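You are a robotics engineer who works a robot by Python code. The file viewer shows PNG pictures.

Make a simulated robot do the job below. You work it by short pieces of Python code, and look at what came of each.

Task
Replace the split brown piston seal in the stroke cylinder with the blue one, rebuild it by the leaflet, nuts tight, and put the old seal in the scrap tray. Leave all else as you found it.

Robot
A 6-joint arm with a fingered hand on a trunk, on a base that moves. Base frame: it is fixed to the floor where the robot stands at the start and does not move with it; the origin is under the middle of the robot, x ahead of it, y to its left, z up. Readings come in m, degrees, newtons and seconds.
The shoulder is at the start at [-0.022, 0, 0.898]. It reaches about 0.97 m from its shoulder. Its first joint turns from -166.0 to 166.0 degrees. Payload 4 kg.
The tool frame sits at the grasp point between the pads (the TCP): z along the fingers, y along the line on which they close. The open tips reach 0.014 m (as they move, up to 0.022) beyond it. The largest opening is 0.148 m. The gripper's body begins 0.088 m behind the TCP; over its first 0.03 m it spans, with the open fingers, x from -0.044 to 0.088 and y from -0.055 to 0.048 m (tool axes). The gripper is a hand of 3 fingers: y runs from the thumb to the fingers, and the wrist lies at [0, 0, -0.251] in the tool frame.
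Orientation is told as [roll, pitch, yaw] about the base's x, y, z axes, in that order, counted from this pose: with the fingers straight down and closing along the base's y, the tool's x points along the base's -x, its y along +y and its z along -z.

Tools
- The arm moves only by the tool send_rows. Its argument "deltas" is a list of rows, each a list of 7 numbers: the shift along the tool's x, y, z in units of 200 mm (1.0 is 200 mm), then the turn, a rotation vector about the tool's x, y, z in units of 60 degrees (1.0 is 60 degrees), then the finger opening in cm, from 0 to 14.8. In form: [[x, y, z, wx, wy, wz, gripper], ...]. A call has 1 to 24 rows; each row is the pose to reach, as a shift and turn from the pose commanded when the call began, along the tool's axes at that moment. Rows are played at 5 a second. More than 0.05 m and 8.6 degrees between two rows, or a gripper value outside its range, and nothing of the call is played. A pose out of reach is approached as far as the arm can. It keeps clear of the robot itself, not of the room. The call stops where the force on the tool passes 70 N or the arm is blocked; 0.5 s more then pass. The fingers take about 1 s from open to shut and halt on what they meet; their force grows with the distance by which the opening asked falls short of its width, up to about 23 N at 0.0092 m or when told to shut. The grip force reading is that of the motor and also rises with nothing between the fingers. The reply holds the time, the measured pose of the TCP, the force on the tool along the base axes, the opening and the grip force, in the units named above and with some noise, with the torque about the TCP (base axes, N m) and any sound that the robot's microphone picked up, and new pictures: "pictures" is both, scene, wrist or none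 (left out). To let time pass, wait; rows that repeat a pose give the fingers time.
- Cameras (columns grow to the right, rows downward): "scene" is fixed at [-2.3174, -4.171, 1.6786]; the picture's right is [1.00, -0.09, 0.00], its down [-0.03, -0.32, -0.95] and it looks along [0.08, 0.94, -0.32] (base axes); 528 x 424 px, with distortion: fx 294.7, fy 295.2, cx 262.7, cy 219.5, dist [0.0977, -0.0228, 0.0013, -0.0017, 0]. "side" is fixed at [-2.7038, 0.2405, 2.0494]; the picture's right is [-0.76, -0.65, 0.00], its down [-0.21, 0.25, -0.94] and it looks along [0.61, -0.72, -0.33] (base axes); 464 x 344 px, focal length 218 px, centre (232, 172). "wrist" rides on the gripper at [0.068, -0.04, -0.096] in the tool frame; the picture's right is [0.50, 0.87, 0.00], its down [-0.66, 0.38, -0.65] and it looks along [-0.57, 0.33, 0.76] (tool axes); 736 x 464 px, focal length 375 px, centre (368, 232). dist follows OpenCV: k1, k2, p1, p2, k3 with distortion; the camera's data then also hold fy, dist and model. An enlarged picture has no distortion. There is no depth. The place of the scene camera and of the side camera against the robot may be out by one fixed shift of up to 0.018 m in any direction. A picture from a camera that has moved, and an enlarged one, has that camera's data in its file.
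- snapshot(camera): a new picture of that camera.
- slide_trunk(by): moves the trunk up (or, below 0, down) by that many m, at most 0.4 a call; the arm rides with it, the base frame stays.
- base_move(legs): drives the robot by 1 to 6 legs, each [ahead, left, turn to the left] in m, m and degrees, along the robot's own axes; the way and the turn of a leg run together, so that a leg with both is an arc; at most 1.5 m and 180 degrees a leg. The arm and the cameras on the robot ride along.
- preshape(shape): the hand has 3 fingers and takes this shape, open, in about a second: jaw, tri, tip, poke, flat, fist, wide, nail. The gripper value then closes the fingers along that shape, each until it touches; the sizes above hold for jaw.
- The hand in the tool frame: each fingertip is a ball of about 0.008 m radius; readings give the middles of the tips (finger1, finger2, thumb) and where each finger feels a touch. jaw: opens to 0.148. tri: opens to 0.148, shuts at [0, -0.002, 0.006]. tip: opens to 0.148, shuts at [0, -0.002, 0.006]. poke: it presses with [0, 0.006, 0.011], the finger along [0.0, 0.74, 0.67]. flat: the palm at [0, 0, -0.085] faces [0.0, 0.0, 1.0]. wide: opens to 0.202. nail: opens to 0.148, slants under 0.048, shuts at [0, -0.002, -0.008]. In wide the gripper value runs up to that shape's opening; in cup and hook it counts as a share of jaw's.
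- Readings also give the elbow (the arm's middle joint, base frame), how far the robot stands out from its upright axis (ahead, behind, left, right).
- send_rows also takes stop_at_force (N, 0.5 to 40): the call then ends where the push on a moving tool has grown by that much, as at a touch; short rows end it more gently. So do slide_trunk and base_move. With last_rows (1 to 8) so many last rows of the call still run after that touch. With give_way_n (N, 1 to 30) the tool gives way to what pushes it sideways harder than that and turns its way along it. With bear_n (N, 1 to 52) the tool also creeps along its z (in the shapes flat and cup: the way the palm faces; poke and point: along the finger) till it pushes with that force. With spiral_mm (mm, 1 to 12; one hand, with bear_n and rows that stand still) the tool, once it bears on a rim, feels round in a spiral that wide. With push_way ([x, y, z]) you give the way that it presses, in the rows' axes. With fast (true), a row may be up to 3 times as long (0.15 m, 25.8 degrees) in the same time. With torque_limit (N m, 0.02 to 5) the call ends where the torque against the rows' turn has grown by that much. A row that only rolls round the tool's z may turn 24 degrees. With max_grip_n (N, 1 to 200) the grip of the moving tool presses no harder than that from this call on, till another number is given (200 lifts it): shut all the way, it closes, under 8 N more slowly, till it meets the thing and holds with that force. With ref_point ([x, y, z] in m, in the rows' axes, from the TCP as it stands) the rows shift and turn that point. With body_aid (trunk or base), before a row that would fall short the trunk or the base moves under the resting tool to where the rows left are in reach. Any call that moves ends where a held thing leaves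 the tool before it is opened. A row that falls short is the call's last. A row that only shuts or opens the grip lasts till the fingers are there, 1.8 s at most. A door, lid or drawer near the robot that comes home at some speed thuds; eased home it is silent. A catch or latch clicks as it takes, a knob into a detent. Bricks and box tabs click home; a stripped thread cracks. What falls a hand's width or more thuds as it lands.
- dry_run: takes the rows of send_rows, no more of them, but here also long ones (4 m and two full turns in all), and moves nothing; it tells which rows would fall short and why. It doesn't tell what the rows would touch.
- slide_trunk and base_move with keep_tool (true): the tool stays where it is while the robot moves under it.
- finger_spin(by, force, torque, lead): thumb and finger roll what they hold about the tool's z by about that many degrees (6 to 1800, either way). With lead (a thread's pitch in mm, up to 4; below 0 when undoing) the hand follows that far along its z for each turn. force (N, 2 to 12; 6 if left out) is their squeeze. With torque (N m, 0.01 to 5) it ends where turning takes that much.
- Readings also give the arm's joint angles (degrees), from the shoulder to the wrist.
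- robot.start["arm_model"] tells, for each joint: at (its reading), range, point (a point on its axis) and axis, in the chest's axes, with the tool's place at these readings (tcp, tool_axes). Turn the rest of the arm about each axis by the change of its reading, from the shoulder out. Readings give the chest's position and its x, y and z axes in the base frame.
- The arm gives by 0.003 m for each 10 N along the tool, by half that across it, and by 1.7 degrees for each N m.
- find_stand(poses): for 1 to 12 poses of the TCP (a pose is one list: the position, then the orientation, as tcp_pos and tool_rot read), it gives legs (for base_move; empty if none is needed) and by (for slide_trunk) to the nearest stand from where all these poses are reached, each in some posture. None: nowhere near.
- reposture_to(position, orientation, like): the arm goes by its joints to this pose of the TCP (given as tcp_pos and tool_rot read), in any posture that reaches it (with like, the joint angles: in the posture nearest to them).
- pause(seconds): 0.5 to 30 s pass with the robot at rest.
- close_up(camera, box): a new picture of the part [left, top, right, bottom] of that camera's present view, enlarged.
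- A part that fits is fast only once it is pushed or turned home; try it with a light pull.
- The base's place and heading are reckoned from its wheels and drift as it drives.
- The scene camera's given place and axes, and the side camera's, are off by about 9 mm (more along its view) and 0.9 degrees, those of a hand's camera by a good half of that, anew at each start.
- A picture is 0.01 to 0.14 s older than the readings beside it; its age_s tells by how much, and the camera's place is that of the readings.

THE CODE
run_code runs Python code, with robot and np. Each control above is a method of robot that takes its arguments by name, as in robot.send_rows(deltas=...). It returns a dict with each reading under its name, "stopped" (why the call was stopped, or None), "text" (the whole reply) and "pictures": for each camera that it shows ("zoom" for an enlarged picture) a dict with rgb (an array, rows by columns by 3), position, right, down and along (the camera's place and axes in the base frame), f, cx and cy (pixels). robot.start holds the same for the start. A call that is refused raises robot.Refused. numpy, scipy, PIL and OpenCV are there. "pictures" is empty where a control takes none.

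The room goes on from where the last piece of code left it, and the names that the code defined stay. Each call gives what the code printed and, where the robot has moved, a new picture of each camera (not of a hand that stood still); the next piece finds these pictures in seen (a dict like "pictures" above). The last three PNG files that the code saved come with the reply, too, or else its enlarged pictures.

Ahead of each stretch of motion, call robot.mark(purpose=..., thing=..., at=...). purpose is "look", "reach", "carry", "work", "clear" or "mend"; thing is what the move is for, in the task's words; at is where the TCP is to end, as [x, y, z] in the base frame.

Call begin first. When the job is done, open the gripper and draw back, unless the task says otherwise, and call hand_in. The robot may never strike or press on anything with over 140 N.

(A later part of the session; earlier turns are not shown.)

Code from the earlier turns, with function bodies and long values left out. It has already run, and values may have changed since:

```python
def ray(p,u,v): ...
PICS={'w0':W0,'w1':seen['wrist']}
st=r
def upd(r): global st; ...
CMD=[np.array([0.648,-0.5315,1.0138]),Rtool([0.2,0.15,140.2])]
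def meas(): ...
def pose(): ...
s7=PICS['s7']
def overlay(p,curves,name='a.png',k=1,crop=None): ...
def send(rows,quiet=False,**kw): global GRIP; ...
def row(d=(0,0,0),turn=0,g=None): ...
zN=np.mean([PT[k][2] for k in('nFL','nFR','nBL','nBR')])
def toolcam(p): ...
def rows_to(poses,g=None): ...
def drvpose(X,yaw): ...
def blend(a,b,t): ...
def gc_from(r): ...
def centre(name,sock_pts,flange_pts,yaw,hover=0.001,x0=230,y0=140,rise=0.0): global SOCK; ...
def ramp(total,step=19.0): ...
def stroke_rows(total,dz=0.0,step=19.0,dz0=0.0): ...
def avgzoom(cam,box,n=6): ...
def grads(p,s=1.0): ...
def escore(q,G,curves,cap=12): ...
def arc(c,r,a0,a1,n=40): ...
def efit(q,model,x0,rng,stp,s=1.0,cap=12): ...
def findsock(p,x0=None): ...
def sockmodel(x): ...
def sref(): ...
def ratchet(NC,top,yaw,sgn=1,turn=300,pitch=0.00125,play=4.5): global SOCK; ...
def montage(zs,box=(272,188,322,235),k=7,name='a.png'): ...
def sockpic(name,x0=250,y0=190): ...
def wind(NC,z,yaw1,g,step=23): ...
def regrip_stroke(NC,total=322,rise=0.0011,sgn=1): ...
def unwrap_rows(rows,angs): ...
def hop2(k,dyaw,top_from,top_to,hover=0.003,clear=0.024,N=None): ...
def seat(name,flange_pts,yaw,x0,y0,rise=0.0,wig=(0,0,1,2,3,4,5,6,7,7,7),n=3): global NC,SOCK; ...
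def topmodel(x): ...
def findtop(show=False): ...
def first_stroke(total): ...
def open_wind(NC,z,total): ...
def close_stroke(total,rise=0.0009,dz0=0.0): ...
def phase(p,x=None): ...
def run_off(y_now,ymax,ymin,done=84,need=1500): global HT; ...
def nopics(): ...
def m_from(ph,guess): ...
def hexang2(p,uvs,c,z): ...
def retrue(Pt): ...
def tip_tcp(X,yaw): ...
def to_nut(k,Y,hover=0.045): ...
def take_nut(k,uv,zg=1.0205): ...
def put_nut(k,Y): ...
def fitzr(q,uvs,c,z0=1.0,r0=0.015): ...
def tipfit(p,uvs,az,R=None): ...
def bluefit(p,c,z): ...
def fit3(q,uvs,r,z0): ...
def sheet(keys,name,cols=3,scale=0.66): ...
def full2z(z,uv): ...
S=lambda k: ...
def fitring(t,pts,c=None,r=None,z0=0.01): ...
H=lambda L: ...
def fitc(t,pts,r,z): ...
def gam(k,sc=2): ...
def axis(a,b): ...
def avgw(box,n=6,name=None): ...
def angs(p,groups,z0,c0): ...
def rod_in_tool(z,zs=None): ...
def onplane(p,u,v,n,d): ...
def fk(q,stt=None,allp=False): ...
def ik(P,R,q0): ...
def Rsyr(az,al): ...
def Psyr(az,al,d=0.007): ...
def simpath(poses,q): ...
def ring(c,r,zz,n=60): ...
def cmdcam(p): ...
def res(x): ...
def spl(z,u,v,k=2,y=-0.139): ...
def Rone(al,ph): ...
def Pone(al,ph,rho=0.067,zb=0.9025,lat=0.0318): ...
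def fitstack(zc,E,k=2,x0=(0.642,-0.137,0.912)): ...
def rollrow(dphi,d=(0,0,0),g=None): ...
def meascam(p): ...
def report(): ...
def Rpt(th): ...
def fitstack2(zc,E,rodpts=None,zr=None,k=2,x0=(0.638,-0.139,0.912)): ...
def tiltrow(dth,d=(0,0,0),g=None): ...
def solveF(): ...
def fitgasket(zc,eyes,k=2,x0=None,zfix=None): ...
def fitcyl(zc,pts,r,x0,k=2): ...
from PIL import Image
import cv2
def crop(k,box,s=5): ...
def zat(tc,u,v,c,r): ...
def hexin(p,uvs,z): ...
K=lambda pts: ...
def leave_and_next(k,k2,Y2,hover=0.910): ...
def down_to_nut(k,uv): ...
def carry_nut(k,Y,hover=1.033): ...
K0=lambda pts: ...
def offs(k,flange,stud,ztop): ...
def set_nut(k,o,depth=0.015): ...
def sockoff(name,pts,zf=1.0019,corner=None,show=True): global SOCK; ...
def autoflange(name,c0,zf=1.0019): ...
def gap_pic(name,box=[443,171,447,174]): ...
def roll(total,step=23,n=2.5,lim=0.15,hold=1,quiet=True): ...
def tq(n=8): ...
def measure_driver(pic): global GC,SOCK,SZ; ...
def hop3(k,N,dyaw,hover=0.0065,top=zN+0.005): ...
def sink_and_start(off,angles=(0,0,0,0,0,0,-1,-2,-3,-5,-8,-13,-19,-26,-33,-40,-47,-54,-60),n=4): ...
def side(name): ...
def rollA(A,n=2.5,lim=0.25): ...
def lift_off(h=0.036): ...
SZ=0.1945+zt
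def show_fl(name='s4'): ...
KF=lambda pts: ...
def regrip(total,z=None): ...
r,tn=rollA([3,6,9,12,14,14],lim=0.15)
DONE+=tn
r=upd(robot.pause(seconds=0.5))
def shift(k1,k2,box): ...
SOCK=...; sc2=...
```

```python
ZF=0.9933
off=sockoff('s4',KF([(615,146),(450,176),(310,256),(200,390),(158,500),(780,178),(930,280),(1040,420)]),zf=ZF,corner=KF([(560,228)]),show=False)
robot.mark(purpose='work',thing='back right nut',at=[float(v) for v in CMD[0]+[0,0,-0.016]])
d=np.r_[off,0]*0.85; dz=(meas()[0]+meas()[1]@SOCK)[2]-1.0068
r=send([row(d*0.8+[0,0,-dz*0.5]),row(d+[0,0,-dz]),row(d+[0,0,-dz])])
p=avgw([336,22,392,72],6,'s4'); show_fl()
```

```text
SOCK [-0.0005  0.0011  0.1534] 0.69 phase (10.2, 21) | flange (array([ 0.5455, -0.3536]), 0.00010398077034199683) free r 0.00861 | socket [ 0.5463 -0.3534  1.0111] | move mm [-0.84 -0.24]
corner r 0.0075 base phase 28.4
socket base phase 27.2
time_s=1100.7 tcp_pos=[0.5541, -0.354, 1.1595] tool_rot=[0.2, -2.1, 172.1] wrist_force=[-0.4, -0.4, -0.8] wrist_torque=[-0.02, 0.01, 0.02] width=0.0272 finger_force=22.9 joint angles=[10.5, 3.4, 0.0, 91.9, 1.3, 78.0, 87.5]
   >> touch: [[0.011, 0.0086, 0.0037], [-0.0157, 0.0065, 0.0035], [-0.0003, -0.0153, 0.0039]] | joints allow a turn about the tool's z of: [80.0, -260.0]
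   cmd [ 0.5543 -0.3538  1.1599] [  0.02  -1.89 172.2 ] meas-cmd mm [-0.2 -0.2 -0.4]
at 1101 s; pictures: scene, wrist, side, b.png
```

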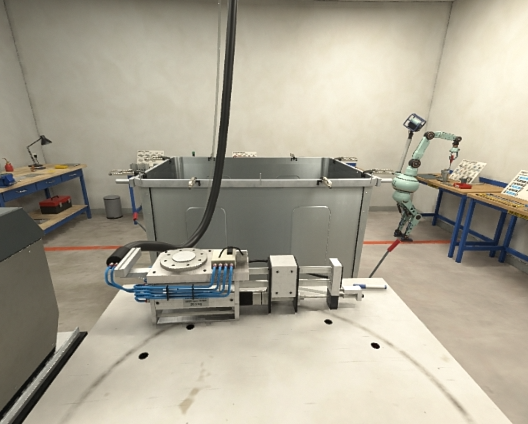

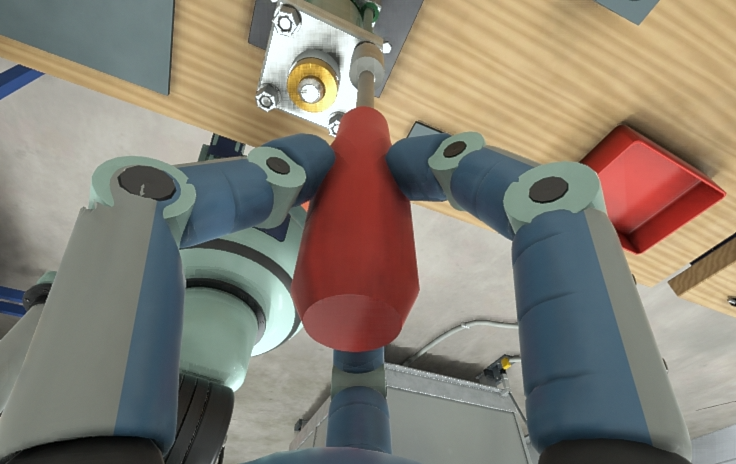

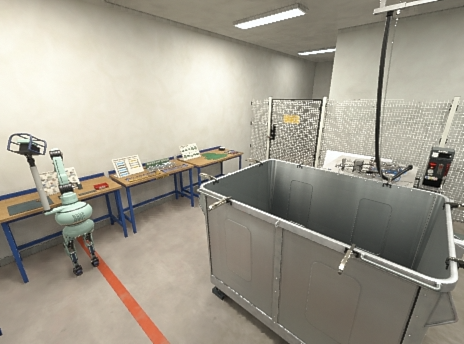

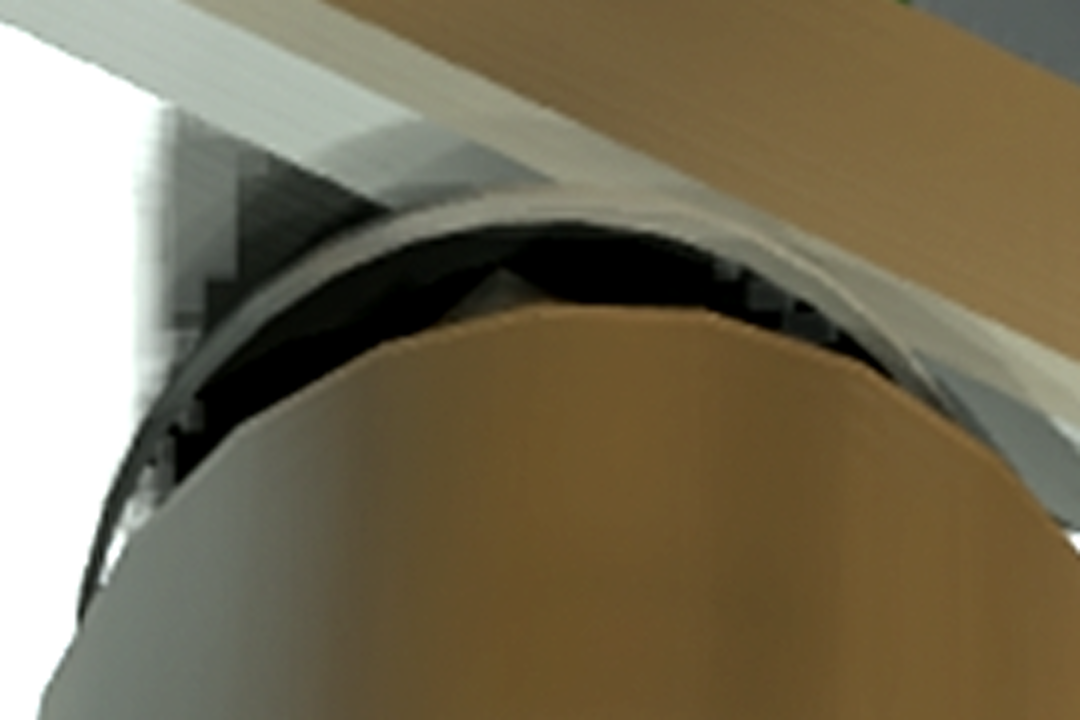

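```python
off=sockoff('s4',KF([(560,186),(390,215),(250,297),(140,425),(85,570),(720,215),(850,295),(940,390)]),zf=ZF,corner=KF([(503,270)]),show=False)
z0=st['tcp_pos'][2]; pw=[float(x) for x in CMD[1].T@np.array([0,0,-1.])]
rows=[row(np.r_[off*1.15,0],turn=a) for a in (1.5,2,2,2,2,1.5,1,0.5,0,-0.5,-1,-1.5,-2,-2,-2)]
r=send(rows,bear_n=3.5,push_way=pw,ref_point=sref(),torque_limit=0.2); print('sank',z0-r['tcp_pos'][2])
p=avgw([336,22,392,72],6,'s4'); show_fl()
```

```text
SOCK [-0.0005  0.0011  0.1534] 0.67 phase (10.4, 20) | flange (array([ 0.5473, -0.3539]), 3.9002064436003195e-05) free r 0.00857 | socket [ 0.5478 -0.3548  1.0062] | move mm [-0.49  0.9 ]
corner r 0.0075 base phase 28.0
socket base phase 27.3
time_s=1103.9 tcp_pos=[0.5528, -0.3521, 1.1562] tool_rot=[0.4, -1.8, 169.6] wrist_force=[1.1, 0.0, 2.6] wrist_torque=[-0.03, -0.05, -0.03] width=0.0271 finger_force=22.8 joint angles=[10.3, 3.1, 0.0, 92.8, 1.3, 77.2, 90.1]
   >> mean force: [0.01, 0.13, 2.9] | touch: [[0.0111, 0.0104, 0.0085], [-0.0148, 0.0066, 0.0051], [0.0005, -0.015, 0.0043]] | joints allow a turn about the tool's z of: [80.0, -260.0]
   cmd [ 0.5537 -0.353   1.155 ] [  0.02  -1.89 170.2 ] meas-cmd mm [-0.9  0.9  1.2]
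sank 0.0033000000000000806
at 1104 s; pictures: scene, wrist, side, b.png
```

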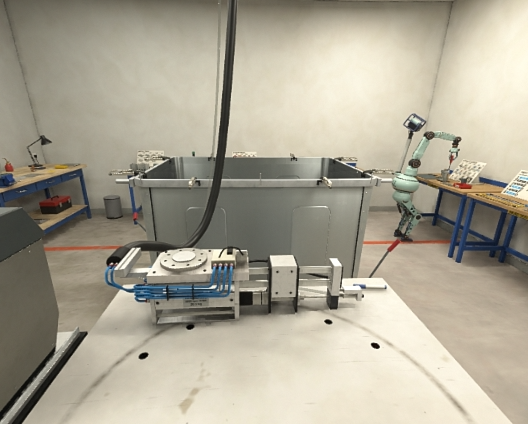

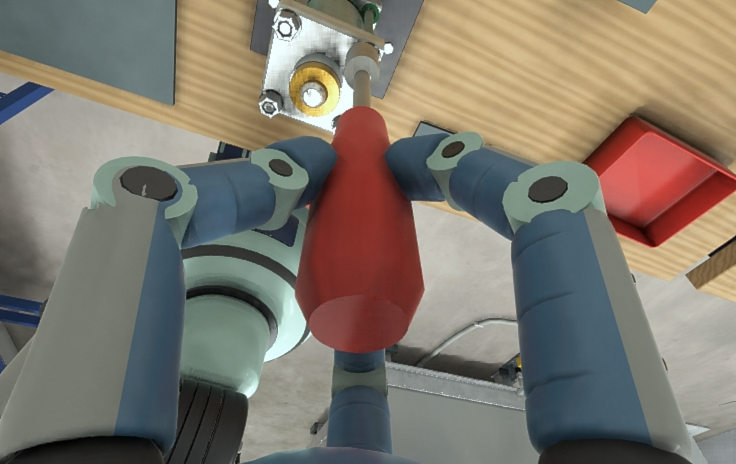

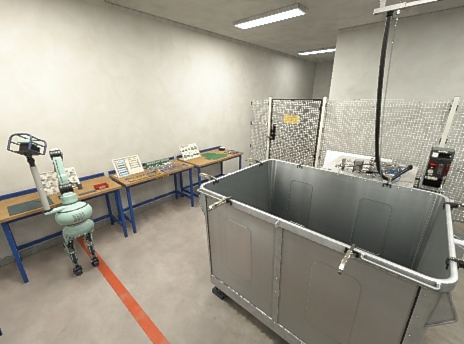

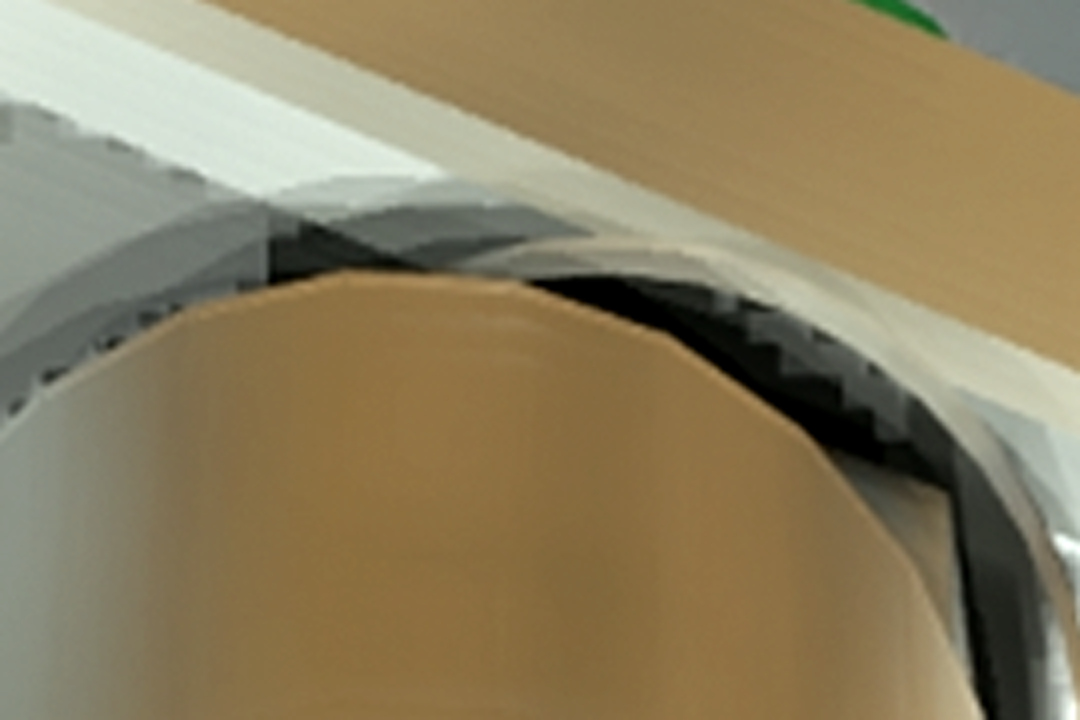

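```python
robot.mark(purpose='mend',thing='back right nut',at=[float(v) for v in CMD[0]+[0,0,0.005]])
r=send([row([0,0,0.003]),row([0,0,0.0055]),row([0,0,0.0055])])
p=avgw([330,30,398,90],6,'s6'); measure_driver('s6')
p=avgw([336,22,392,72],6,'s4'); FX,FY=250,120; show_fl()
```

```text
time_s=1104.6 tcp_pos=[0.5531, -0.3524, 1.1614] tool_rot=[0.2, -1.9, 169.6] wrist_force=[0.5, -0.4, -1.7] wrist_torque=[-0.01, -0.01, 0.04] width=0.0271 finger_force=22.7 joint angles=[10.3, 3.1, 0.0, 92.2, 1.3, 78.0, 90.0]
   >> touch: [[0.0115, 0.009, 0.007], [-0.0146, 0.0069, 0.005], [-0.0004, -0.0141, 0.0046]] | joints allow a turn about the tool's z of: [80.0, -260.0]
   cmd [ 0.5537 -0.353   1.1605] [  0.02  -1.89 170.2 ] meas-cmd mm [-0.6  0.6  0.9]
top [-0.0042  0.002  -0.0421] 0.7 SOCK [-0.002  -0.0031  0.1524] 0.66 GC [-0.0036  0.0008  0.006 ] phase (9.6, 15)
at 1105 s; pictures: scene, wrist, side, b.png
```

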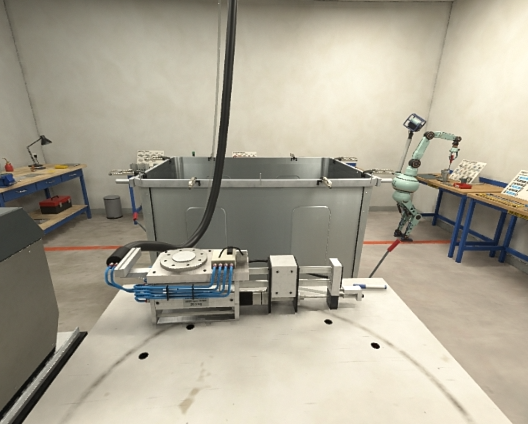

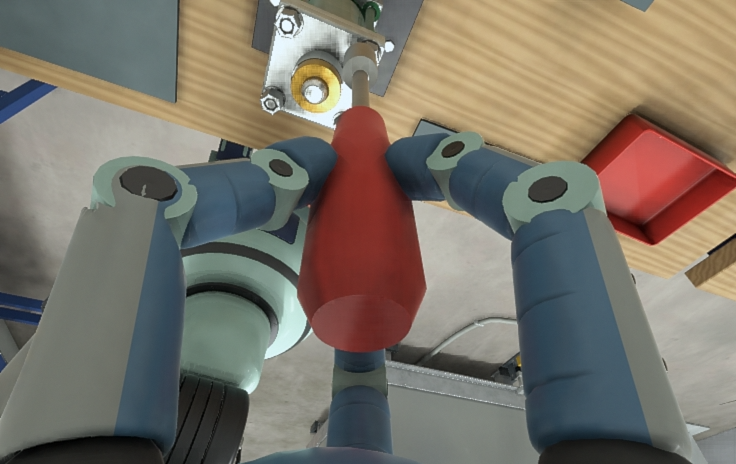

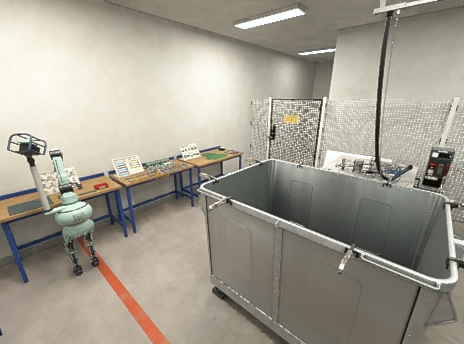

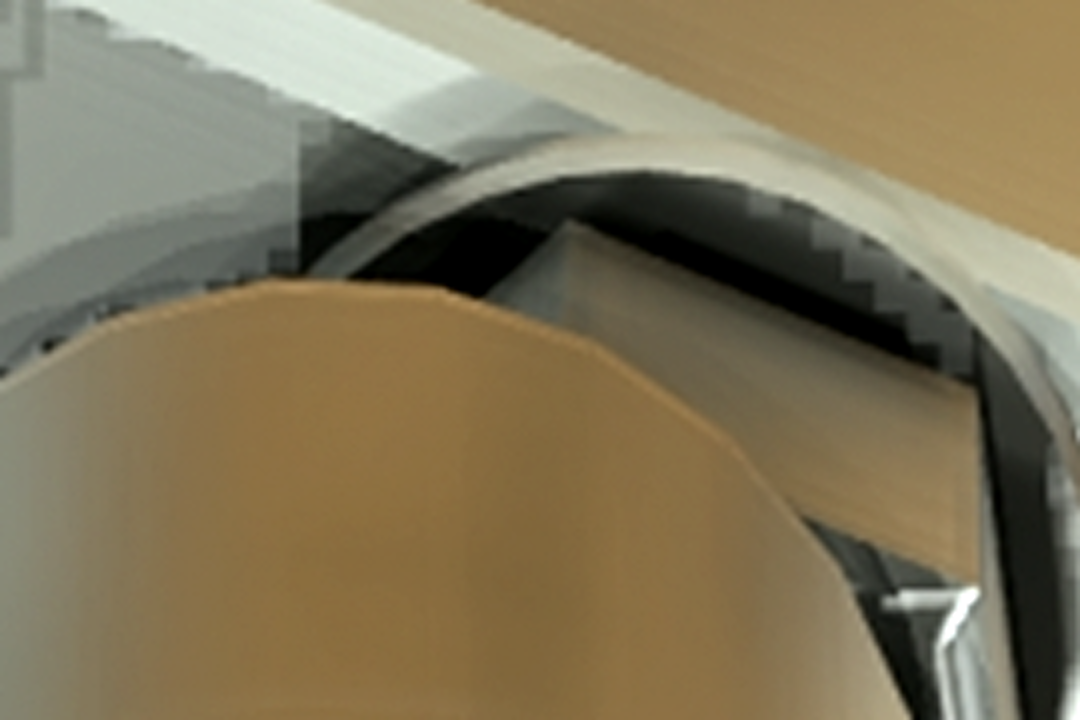

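```python
HEXT=24.6; ZF=0.9933+0.0008
off=sockoff('s4',KF([(635,132),(470,166),(320,255),(800,165),(950,265),(1065,410)]),zf=ZF,corner=KF([(572,222),(976,388)]),show=False)
Pc,Rc=pose(); Sc=Pc+Rc@SOCK; N=Sc[:2]+off
T=drvpose([N[0],N[1],Sc[2]-0.0015],172.9)
r=send(rows_to([blend(pose(),T,t) for t in (0.4,0.85,1,1)]))
p=avgw([336,22,392,72],6,'s4'); FX,FY=205,120; show_fl()
```

```text
SOCK [-0.0022 -0.0031  0.1524] 0.73 phase (10.1, 17) | flange (array([ 0.5479, -0.3533]), 6.541025954455958e-05) free r 0.00861 | socket [ 0.5464 -0.3486  1.0091] | move mm [ 1.48 -4.67]
corner r 0.0075 base phase 27.5
corner r 0.0076 base phase 28.0
socket base phase 25.0
time_s=1105.5 tcp_pos=[0.55, -0.3517, 1.1594] tool_rot=[1.7, -0.5, 172.3] wrist_force=[-0.5, -0.1, -0.7] wrist_torque=[0.01, -0.03, -0.01] width=0.0271 finger_force=22.6 joint angles=[9.6, 1.9, 0.0, 93.8, -0.1, 76.0, 88.4]
   >> touch: [[0.0115, 0.0095, 0.0065], [-0.0149, 0.006, 0.0051], [-0.0008, -0.0138, 0.0031]] | joints allow a turn about the tool's z of: [80.0, -260.0]
   cmd [ 0.5523 -0.353   1.1591] [  1.49  -0.54 172.89] meas-cmd mm [-2.3  1.3  0.3]
at 1106 s; pictures: scene, wrist, side, b.png
```

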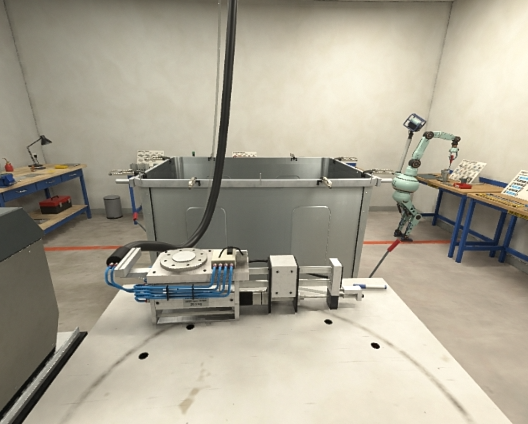

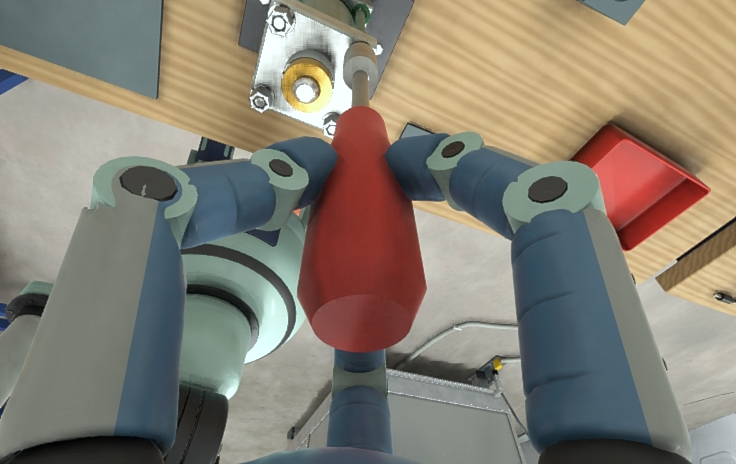

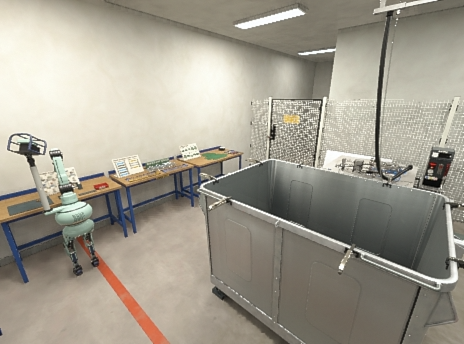

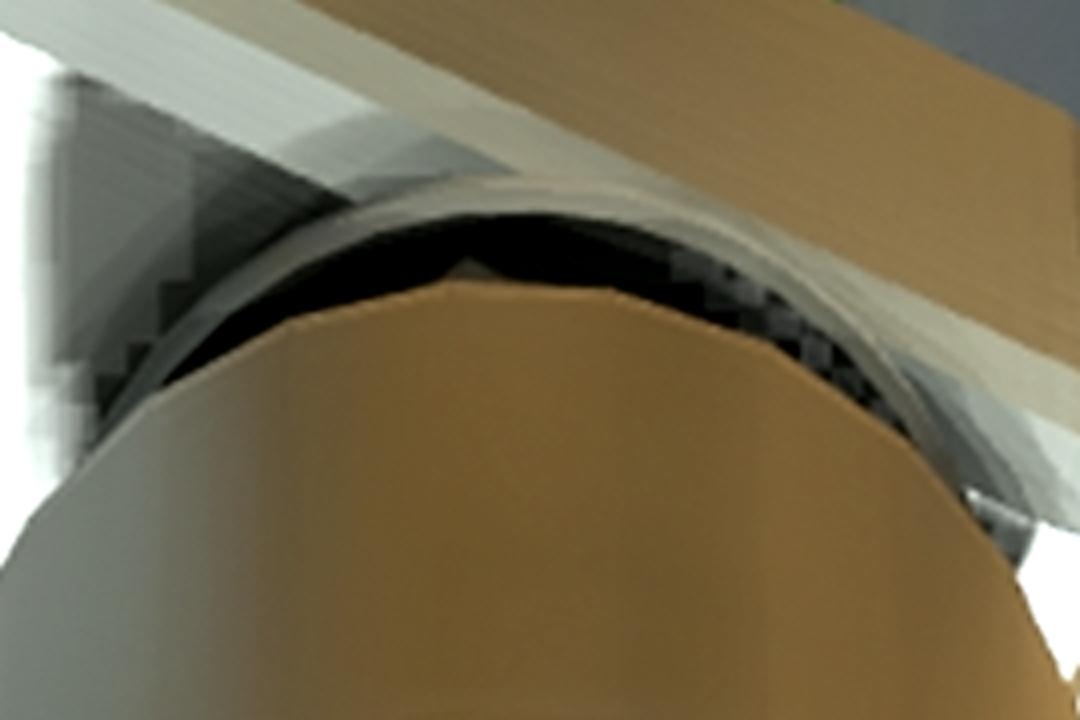

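```python
off=sockoff('s4',KF([(522,175),(355,207),(215,290),(110,410),(685,205),(820,290),(925,400)]),zf=ZF,corner=KF([(468,259)]),show=False)
robot.mark(purpose='work',thing='back right nut',at=[float(v) for v in CMD[0]+[0,0,-0.012]])
z0=st['tcp_pos'][2]; pw=[float(x) for x in CMD[1].T@np.array([0,0,-1.])]
rows=[row(np.r_[off*0.8,0],turn=a) for a in (0.3,0.5,0.5,0.5,0.5,1,1.5,1,0.5,0,-0.5,-1,-1,-1)]
r=send(rows,bear_n=2.5,push_way=pw,ref_point=sref(),torque_limit=0.2); print('sank',z0-r['tcp_pos'][2])
p=avgw([336,22,392,72],6,'s4'); show_fl()
```

```text
SOCK [-0.0023 -0.0031  0.1524] 0.73 phase (10.3, 19) | flange (array([ 0.5462, -0.3529]), 6.704581247041208e-05) free r 0.00864 | socket [ 0.5462 -0.3526  1.007 ] | move mm [ 0.04 -0.29]
corner r 0.0075 base phase 28.4
socket base phase 27.7
time_s=1108.5 tcp_pos=[0.5495, -0.3532, 1.157] tool_rot=[1.5, -0.3, 171.6] wrist_force=[0.3, 0.4, 0.2] wrist_torque=[-0.04, -0.04, 0.01] width=0.0272 finger_force=22.9 joint angles=[9.9, 1.9, 0.0, 94.4, 0.1, 75.3, 88.8]
   >> mean force: [-0.52, -0.27, 1.81] | touch: [[0.0105, 0.009, 0.0085], [-0.0162, 0.0052, 0.0068], [-0.0003, -0.0136, 0.0034]] | joints allow a turn about the tool's z of: [80.0, -260.0]
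   cmd [ 0.5524 -0.3533  1.1565] [  1.49  -0.54 171.89] meas-cmd mm [-2.9  0.1  0.5]
sank 0.0023999999999999577
at 1109 s; pictures: scene, wrist, side, b.png
```

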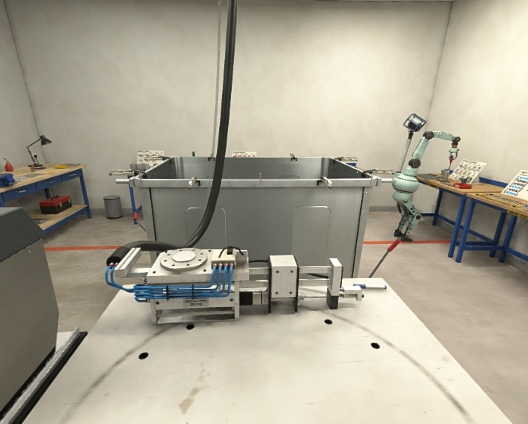

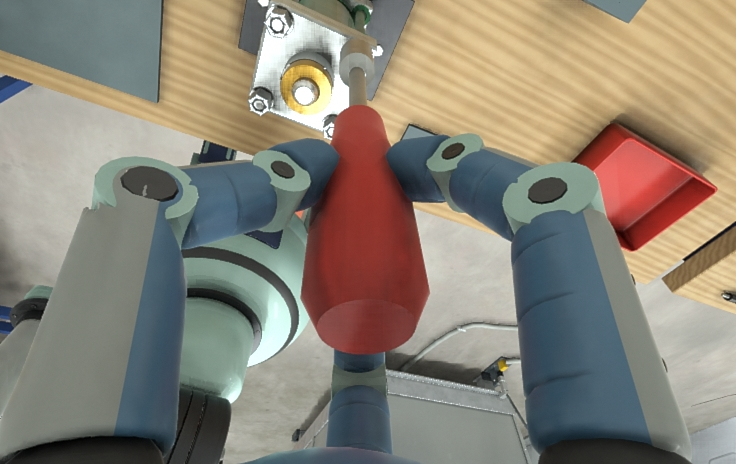

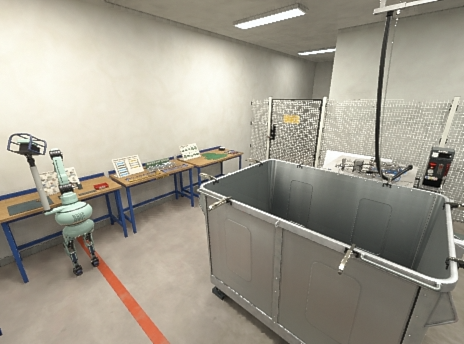

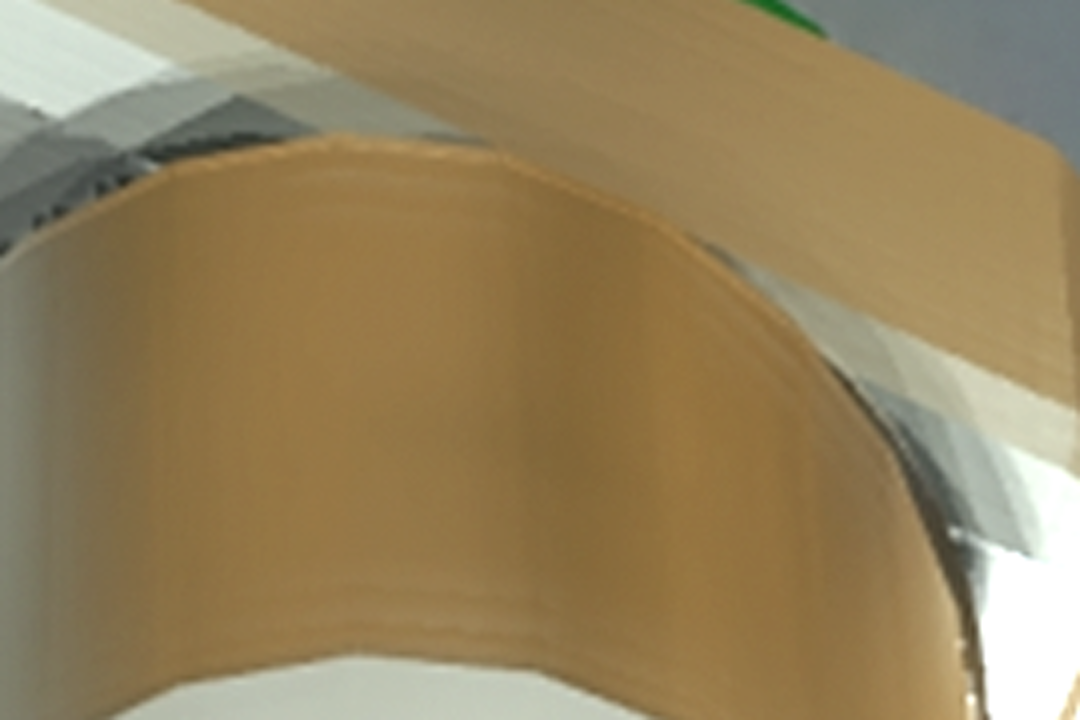

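```python
robot.mark(purpose='mend',thing='back right nut',at=[float(v) for v in CMD[0]+[0,0,0.004]])
r=send([row([0,0,0.0025]),row([0,0,0.004]),row([0,0,0.004])])
SOCK=np.array([-0.0015,-0.0058,SZ])
p=avgw([326,26,394,86],6,'s6'); measure_driver('s6'); overlay(toolcam(PICS['s6']),sockmodel(SOCK[:2]),'a.png')
p=avgw([336,22,392,72],6,'s4'); FX,FY=205,100; show_fl()
a=avgw([285,265,440,363],4,'tp1'); Image.fromarray(a['rgb']).save('c.png')
```

```text
time_s=1109.2 tcp_pos=[0.55, -0.3517, 1.1589] tool_rot=[1.3, -0.3, 171.5] wrist_force=[-0.1, -0.8, -1.5] wrist_torque=[-0.02, -0.01, 0.02] width=0.0271 finger_force=22.7 joint angles=[9.9, 1.9, 0.0, 94.0, 0.2, 75.8, 88.7]
   >> touch: [[0.0109, 0.0087, 0.0071], [-0.0163, 0.0048, 0.0074], [0.0002, -0.0132, 0.0028]] | joints allow a turn about the tool's z of: [80.0, -260.0]
   cmd [ 0.5524 -0.3533  1.1605] [  1.49  -0.54 171.89] meas-cmd mm [-2.4  1.6 -1.6]
top [-0.0063  0.0043 -0.0411] 0.48 SOCK [-0.002  -0.0061  0.1534] 0.69 GC [-0.0052  0.0018  0.006 ] phase (13.3, 15)
at 1109 s; pictures: scene, wrist, side, a.png, b.png, c.png
```

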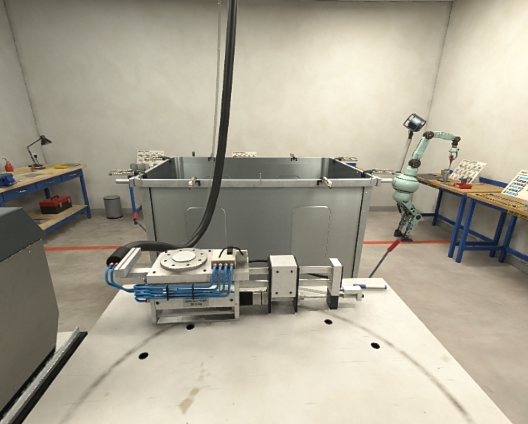

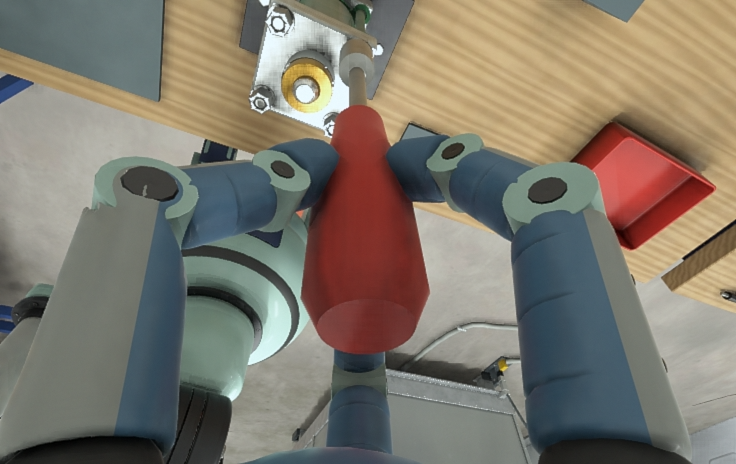

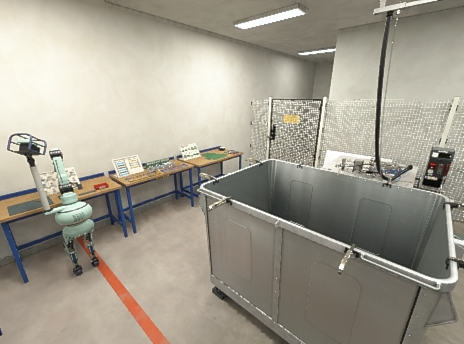

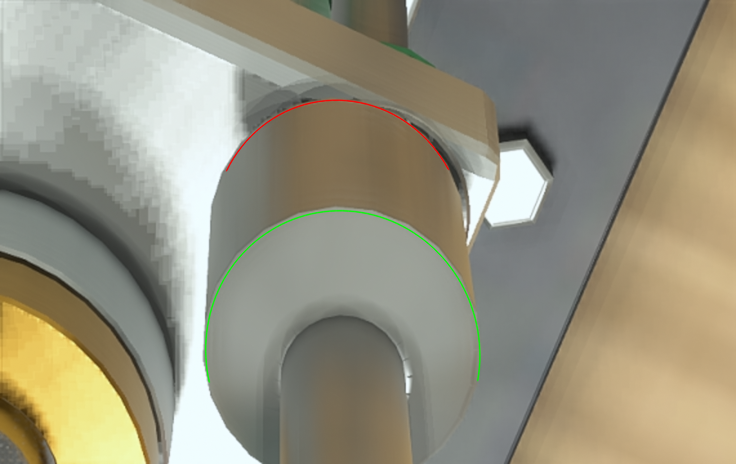

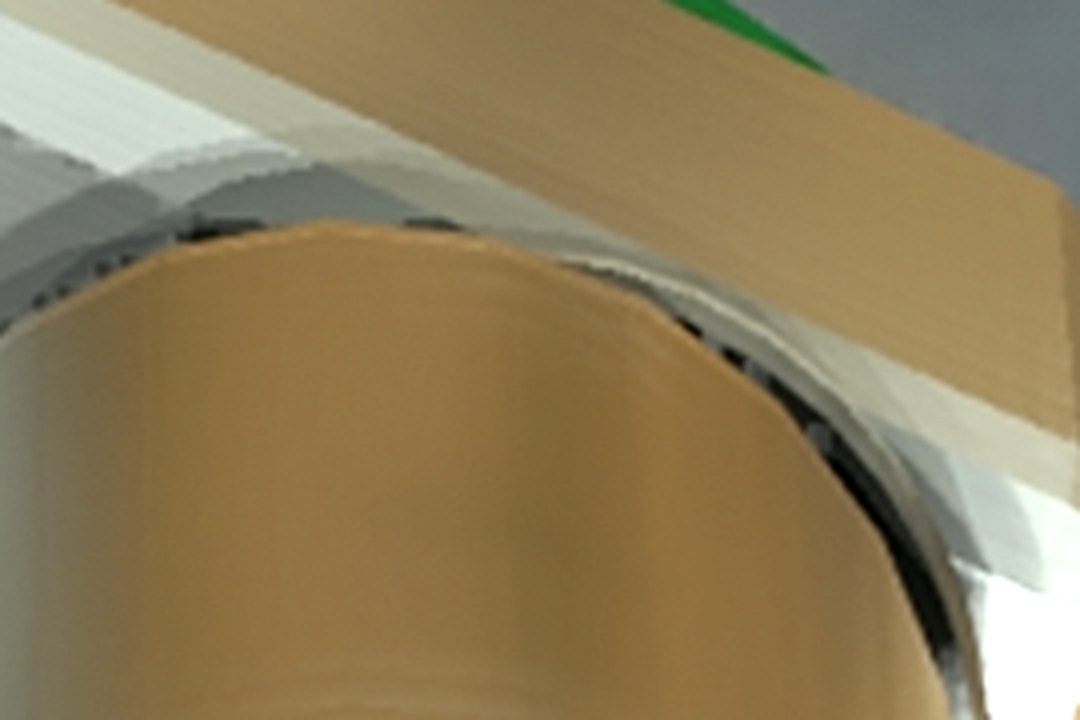

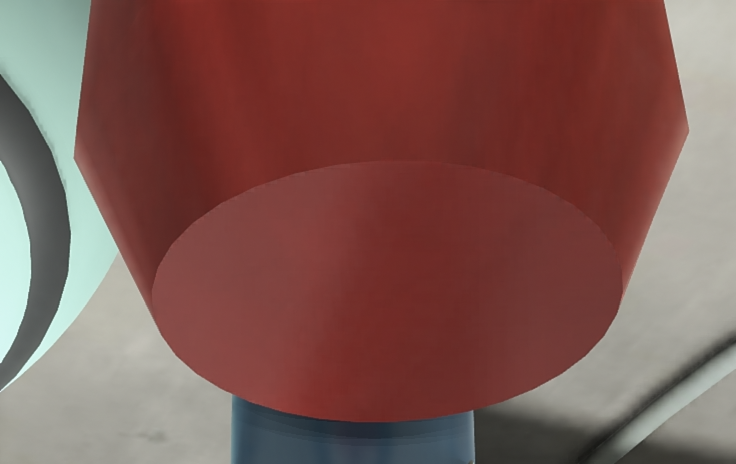

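```python
ks=[k for k in PICS if PICS[k]['rgb'].shape[:2]!=(464,736)]
for k in ks[:30]: print(k,PICS[k]['rgb'].shape,round(PICS[k]['f'],1),round(PICS[k]['cx'],1),round(PICS[k]['cy'],1),np.round(PICS[k]['position'],2))
k='sc2'; print(k,PICS[k]['rgb'].shape,round(PICS[k]['f'],1),round(PICS[k]['cx'],1),round(PICS[k]['cy'],1))
import glob,os
print(sorted(glob.glob('*.png'))[:60], len(glob.glob('*.png')))
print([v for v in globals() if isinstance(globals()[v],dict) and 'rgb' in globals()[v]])
```

```text
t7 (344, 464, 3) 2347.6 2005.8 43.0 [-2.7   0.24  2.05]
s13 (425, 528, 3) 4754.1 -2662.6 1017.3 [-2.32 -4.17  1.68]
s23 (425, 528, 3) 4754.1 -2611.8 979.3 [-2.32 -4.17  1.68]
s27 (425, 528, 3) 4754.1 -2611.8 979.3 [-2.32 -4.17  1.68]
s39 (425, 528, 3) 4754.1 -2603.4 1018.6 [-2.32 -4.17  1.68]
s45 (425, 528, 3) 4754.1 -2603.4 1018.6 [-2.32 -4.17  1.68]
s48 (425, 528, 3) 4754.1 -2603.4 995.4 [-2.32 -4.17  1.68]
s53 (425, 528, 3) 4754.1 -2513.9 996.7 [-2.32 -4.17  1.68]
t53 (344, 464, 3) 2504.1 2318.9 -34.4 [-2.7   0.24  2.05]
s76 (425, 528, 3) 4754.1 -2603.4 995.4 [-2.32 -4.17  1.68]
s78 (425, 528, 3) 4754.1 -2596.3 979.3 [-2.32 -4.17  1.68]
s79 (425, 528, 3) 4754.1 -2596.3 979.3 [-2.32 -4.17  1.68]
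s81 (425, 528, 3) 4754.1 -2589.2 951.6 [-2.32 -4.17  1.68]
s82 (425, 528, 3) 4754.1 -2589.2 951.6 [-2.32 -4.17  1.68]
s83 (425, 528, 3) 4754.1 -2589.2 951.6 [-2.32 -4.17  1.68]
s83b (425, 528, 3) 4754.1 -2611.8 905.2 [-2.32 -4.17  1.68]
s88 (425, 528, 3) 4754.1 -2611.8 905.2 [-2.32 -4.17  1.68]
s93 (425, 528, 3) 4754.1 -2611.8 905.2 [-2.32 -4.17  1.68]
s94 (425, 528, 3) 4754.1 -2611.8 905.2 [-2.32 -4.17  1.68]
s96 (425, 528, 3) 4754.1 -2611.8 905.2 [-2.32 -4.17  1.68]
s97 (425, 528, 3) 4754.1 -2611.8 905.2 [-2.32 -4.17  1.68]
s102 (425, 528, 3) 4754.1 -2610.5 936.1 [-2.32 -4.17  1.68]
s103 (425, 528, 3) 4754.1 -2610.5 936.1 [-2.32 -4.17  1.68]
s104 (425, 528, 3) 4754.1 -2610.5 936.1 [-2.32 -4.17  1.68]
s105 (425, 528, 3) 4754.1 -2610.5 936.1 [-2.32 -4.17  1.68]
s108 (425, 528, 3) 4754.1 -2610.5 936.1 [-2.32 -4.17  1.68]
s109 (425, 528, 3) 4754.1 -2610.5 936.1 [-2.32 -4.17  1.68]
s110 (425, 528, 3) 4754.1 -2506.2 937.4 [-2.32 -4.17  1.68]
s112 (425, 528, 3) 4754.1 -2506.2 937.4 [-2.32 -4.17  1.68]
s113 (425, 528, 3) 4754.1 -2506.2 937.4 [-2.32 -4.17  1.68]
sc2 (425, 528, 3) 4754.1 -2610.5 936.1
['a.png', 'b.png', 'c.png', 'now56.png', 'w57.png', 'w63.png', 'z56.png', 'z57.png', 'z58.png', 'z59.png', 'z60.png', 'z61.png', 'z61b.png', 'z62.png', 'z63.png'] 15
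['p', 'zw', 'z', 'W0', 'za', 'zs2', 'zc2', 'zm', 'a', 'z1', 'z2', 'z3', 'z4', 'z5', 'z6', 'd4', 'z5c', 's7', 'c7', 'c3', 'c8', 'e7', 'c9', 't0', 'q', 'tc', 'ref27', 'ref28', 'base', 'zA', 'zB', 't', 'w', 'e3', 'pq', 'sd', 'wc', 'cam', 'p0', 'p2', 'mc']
at 1109 s; pictures: none, as the robot has not moved
```

```python
ims=[]
for nm in ['s7','z5c','z1','z2','z3','z4','z5','z6','zw','za','zs2','zc2']:
    q=globals()[nm]; print(nm,q['rgb'].shape,round(q['f'],1),round(q['cx'],1),round(q['cy'],1),np.round(q['position'],2))
    im=cv2.resize(q['rgb'],(396,318)).copy(); cv2.putText(im,nm,(5,20),cv2.FONT_HERSHEY_SIMPLEX,0.7,(255,255,0),2); ims.append(im)
Image.fromarray(np.vstack([np.hstack(ims[i:i+4]) for i in range(0,12,4)])).save('a.png')
Image.fromarray(PICS['s13']['rgb']).save('b.png')
```

```text
s7 (425, 528, 3) 4754.1 -2735.4 1025.0 [-2.32 -4.17  1.68]
z5c (464, 736, 3) 1552.6 691.1 132.6 [ 0.07 -0.62  1.43]
z1 (464, 736, 3) 3477.9 419.0 65.0 [ 0.47 -0.26  1.05]
z2 (464, 736, 3) 1721.7 1231.7 836.1 [ 0.55 -0.2   0.99]
z3 (464, 736, 3) 966.1 298.4 391.8 [ 0.47 -0.26  1.04]
z4 (464, 736, 3) 1738.9 799.5 -222.7 [ 0.07 -0.63  1.43]
z5 (464, 736, 3) 1552.6 691.1 132.6 [ 0.07 -0.63  1.43]
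z6 (464, 736, 3) 1449.1 205.6 181.7 [ 0.07 -0.63  1.43]
zw (464, 736, 3) 852.4 727.4 -63.7 [-0.03 -0.35  1.23]
za (425, 528, 3) 3525.5 -1427.9 1047.5 [-2.32 -4.17  1.68]
zs2 (344, 464, 3) 2026.5 1828.2 65.3 [-2.7   0.24  2.05]
zc2 (425, 528, 3) 2916.1 -1507.5 574.2 [-2.32 -4.17  1.68]
at 1109 s; pictures: a.png, b.png
```

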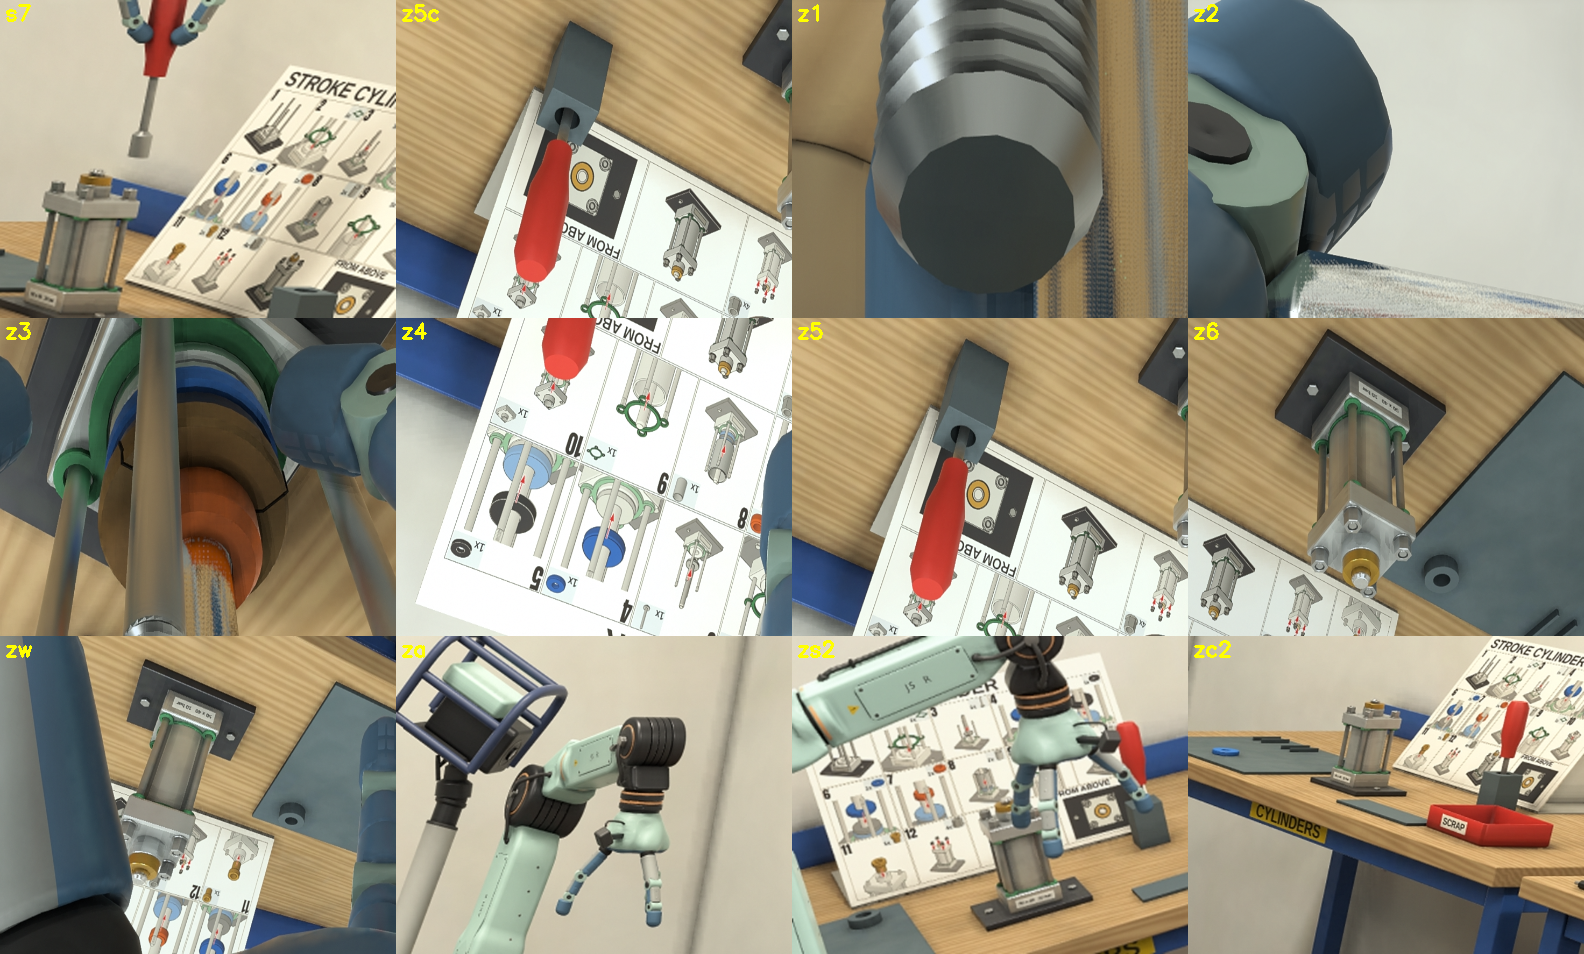

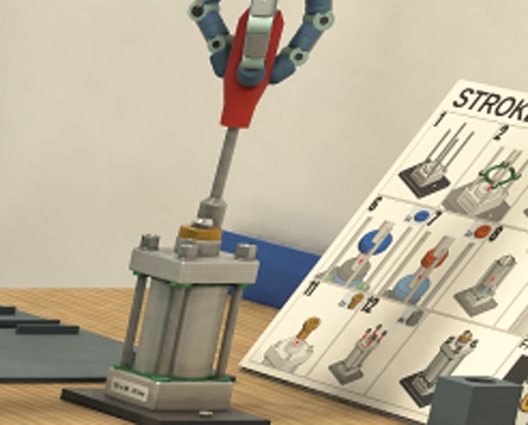

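```python
def warp_to(src,dst):
    M=np.float32([[1,0,dst['cx']-src['cx']],[0,1,dst['cy']-src['cy']]]); return cv2.warpAffine(src['rgb'],M,(528,425),flags=cv2.INTER_CUBIC)
PICS['orig']=dict(PICS['sc14']); PICS['orig']['rgb']=warp_to(s7,PICS['sc14'])
B={'base':(170,285,300,320),'leaflet':(340,150,450,260),'cap near':(215,183,260,215),'cap left':(175,172,205,200),'cap right':(285,182,318,210),'nFL':(188,148,218,166),'nBR':(284,158,314,174),'nFR':(226,159,254,175),'bush':(228,143,280,160)}
for nm,b in B.items():
    out=[]
    for k in ('sc14','sc2'):
        try: out.append(shift('orig',k,b))
        except Exception as ex: out.append(None)
    print(nm,out)
A=np.hstack([cv2.resize(PICS[k]['rgb'][120:290,160:330],None,fx=4.3,fy=4.3,interpolation=cv2.INTER_CUBIC) for k in ('orig','sc14')]); Image.fromarray(A).save('a.png')
```

```text
base [array([0.14, 0.03], dtype=float32), array([-0.02,  0.02], dtype=float32)]
leaflet [array([-0.03,  0.08], dtype=float32), array([-0.03,  0.07], dtype=float32)]
cap near [array([-0.15,  0.06], dtype=float32), array([ 0.15, -0.86], dtype=float32)]
cap left [array([-0.08, -0.04], dtype=float32), array([ 0.16, -0.71], dtype=float32)]
cap right [array([-0.43,  0.02], dtype=float32), array([ 0.65, -1.02], dtype=float32)]
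nFL [array([0.7 , 0.49], dtype=float32), None]
nBR [array([1.04, 0.21], dtype=float32), None]
nFR [array([-0.14,  0.59], dtype=float32), array([ 2.15, -5.5 ], dtype=float32)]
bush [array([0.72, 0.66], dtype=float32), array([ 0.66, -0.7 ], dtype=float32)]
at 1109 s; pictures: a.png
```

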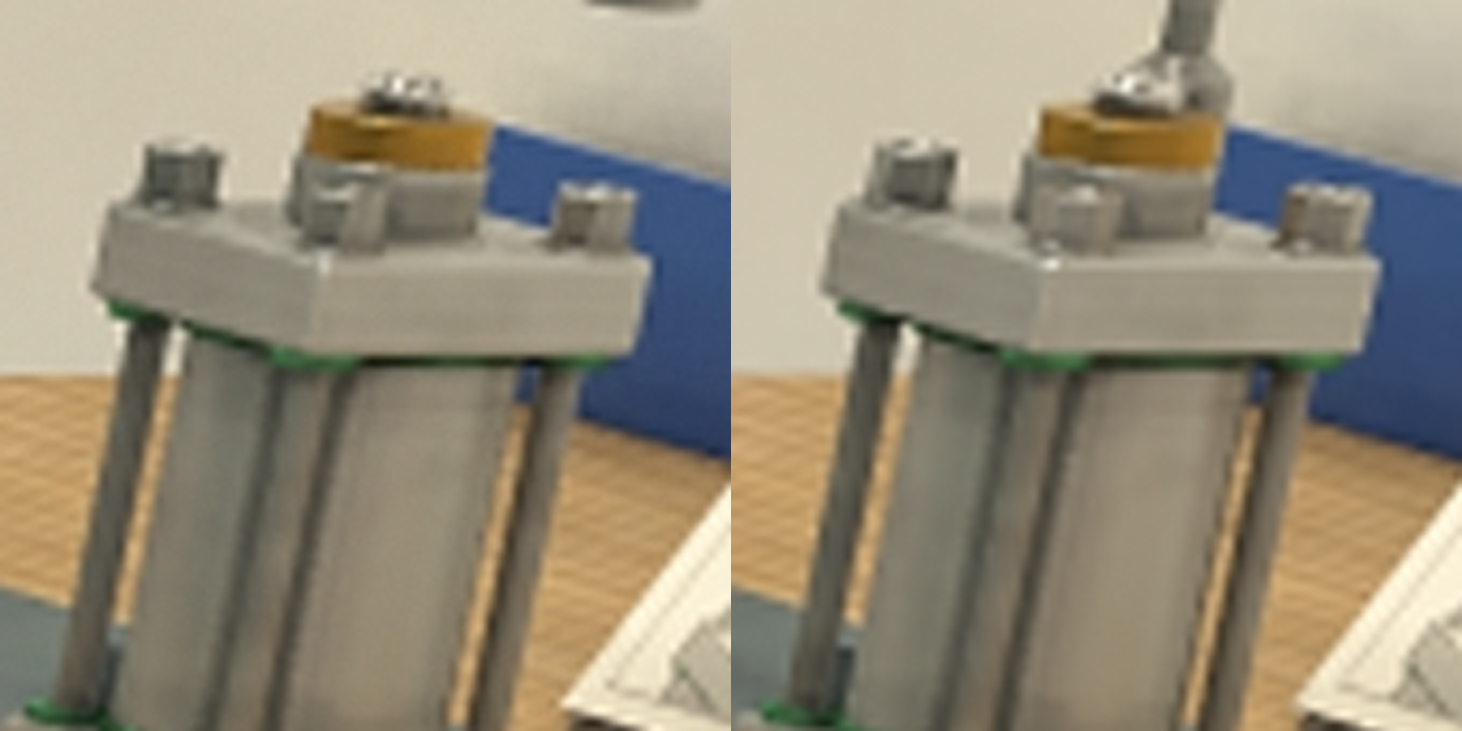

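```python
from scipy.optimize import least_squares
def fittop(pic,pts):
    tc=toolcam(PICS[pic])
    def res(x):
        ax=SOCK-x; ax/=np.linalg.norm(ax); out=[]
        for q in pts:
            o,d=ray(tc,*q); X=o+d*((x-o)@ax)/(d@ax); out.append(np.linalg.norm(X-x)-0.0119)
        return out
    o=least_squares(res,[-0.004,0.002,-0.042]); return o.x,np.abs(o.fun).max()
x,e=fittop('tp1',[(152,300),(622,285),(395,160),(375,421),(225,203),(555,200),(230,392),(545,382)]); print(x,e)
SZ=0.1945+x[2]
for it in range(2):
    SOCK[2]=SZ; GC=x+(SOCK-x)*(0.006-x[2])/(SZ-x[2]); s_,sc2=findsock(PICS['s4']); SOCK=np.r_[s_,SZ]
print(SOCK,sc2,GC,phase(PICS['s4'],s_),'tilt',np.degrees(np.arccos(((SOCK-GC)/np.linalg.norm(SOCK-GC))[2])))
ZF=0.9937
off=sockoff('s4',KF([(570,257),(680,285),(800,355),(900,465),(960,590),(985,700)]),zf=ZF,show=True)
```

```text
[-0.0036  0.0034 -0.0428] 0.00017817938688103122
[-0.0016 -0.0063  0.1517] 0.7036813754758151 [-0.0031  0.001   0.006 ] (13.0, 11) tilt 2.929939225610338
SOCK [-0.0016 -0.0063  0.1517] 0.7 phase (13.0, 11) | flange (array([ 0.5469, -0.3515]), 3.658007480951582e-05) free r 0.00823 | socket [ 0.548  -0.3485  1.0071] | move mm [-1.09 -3.07]
at 1109 s; pictures: a.png
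```

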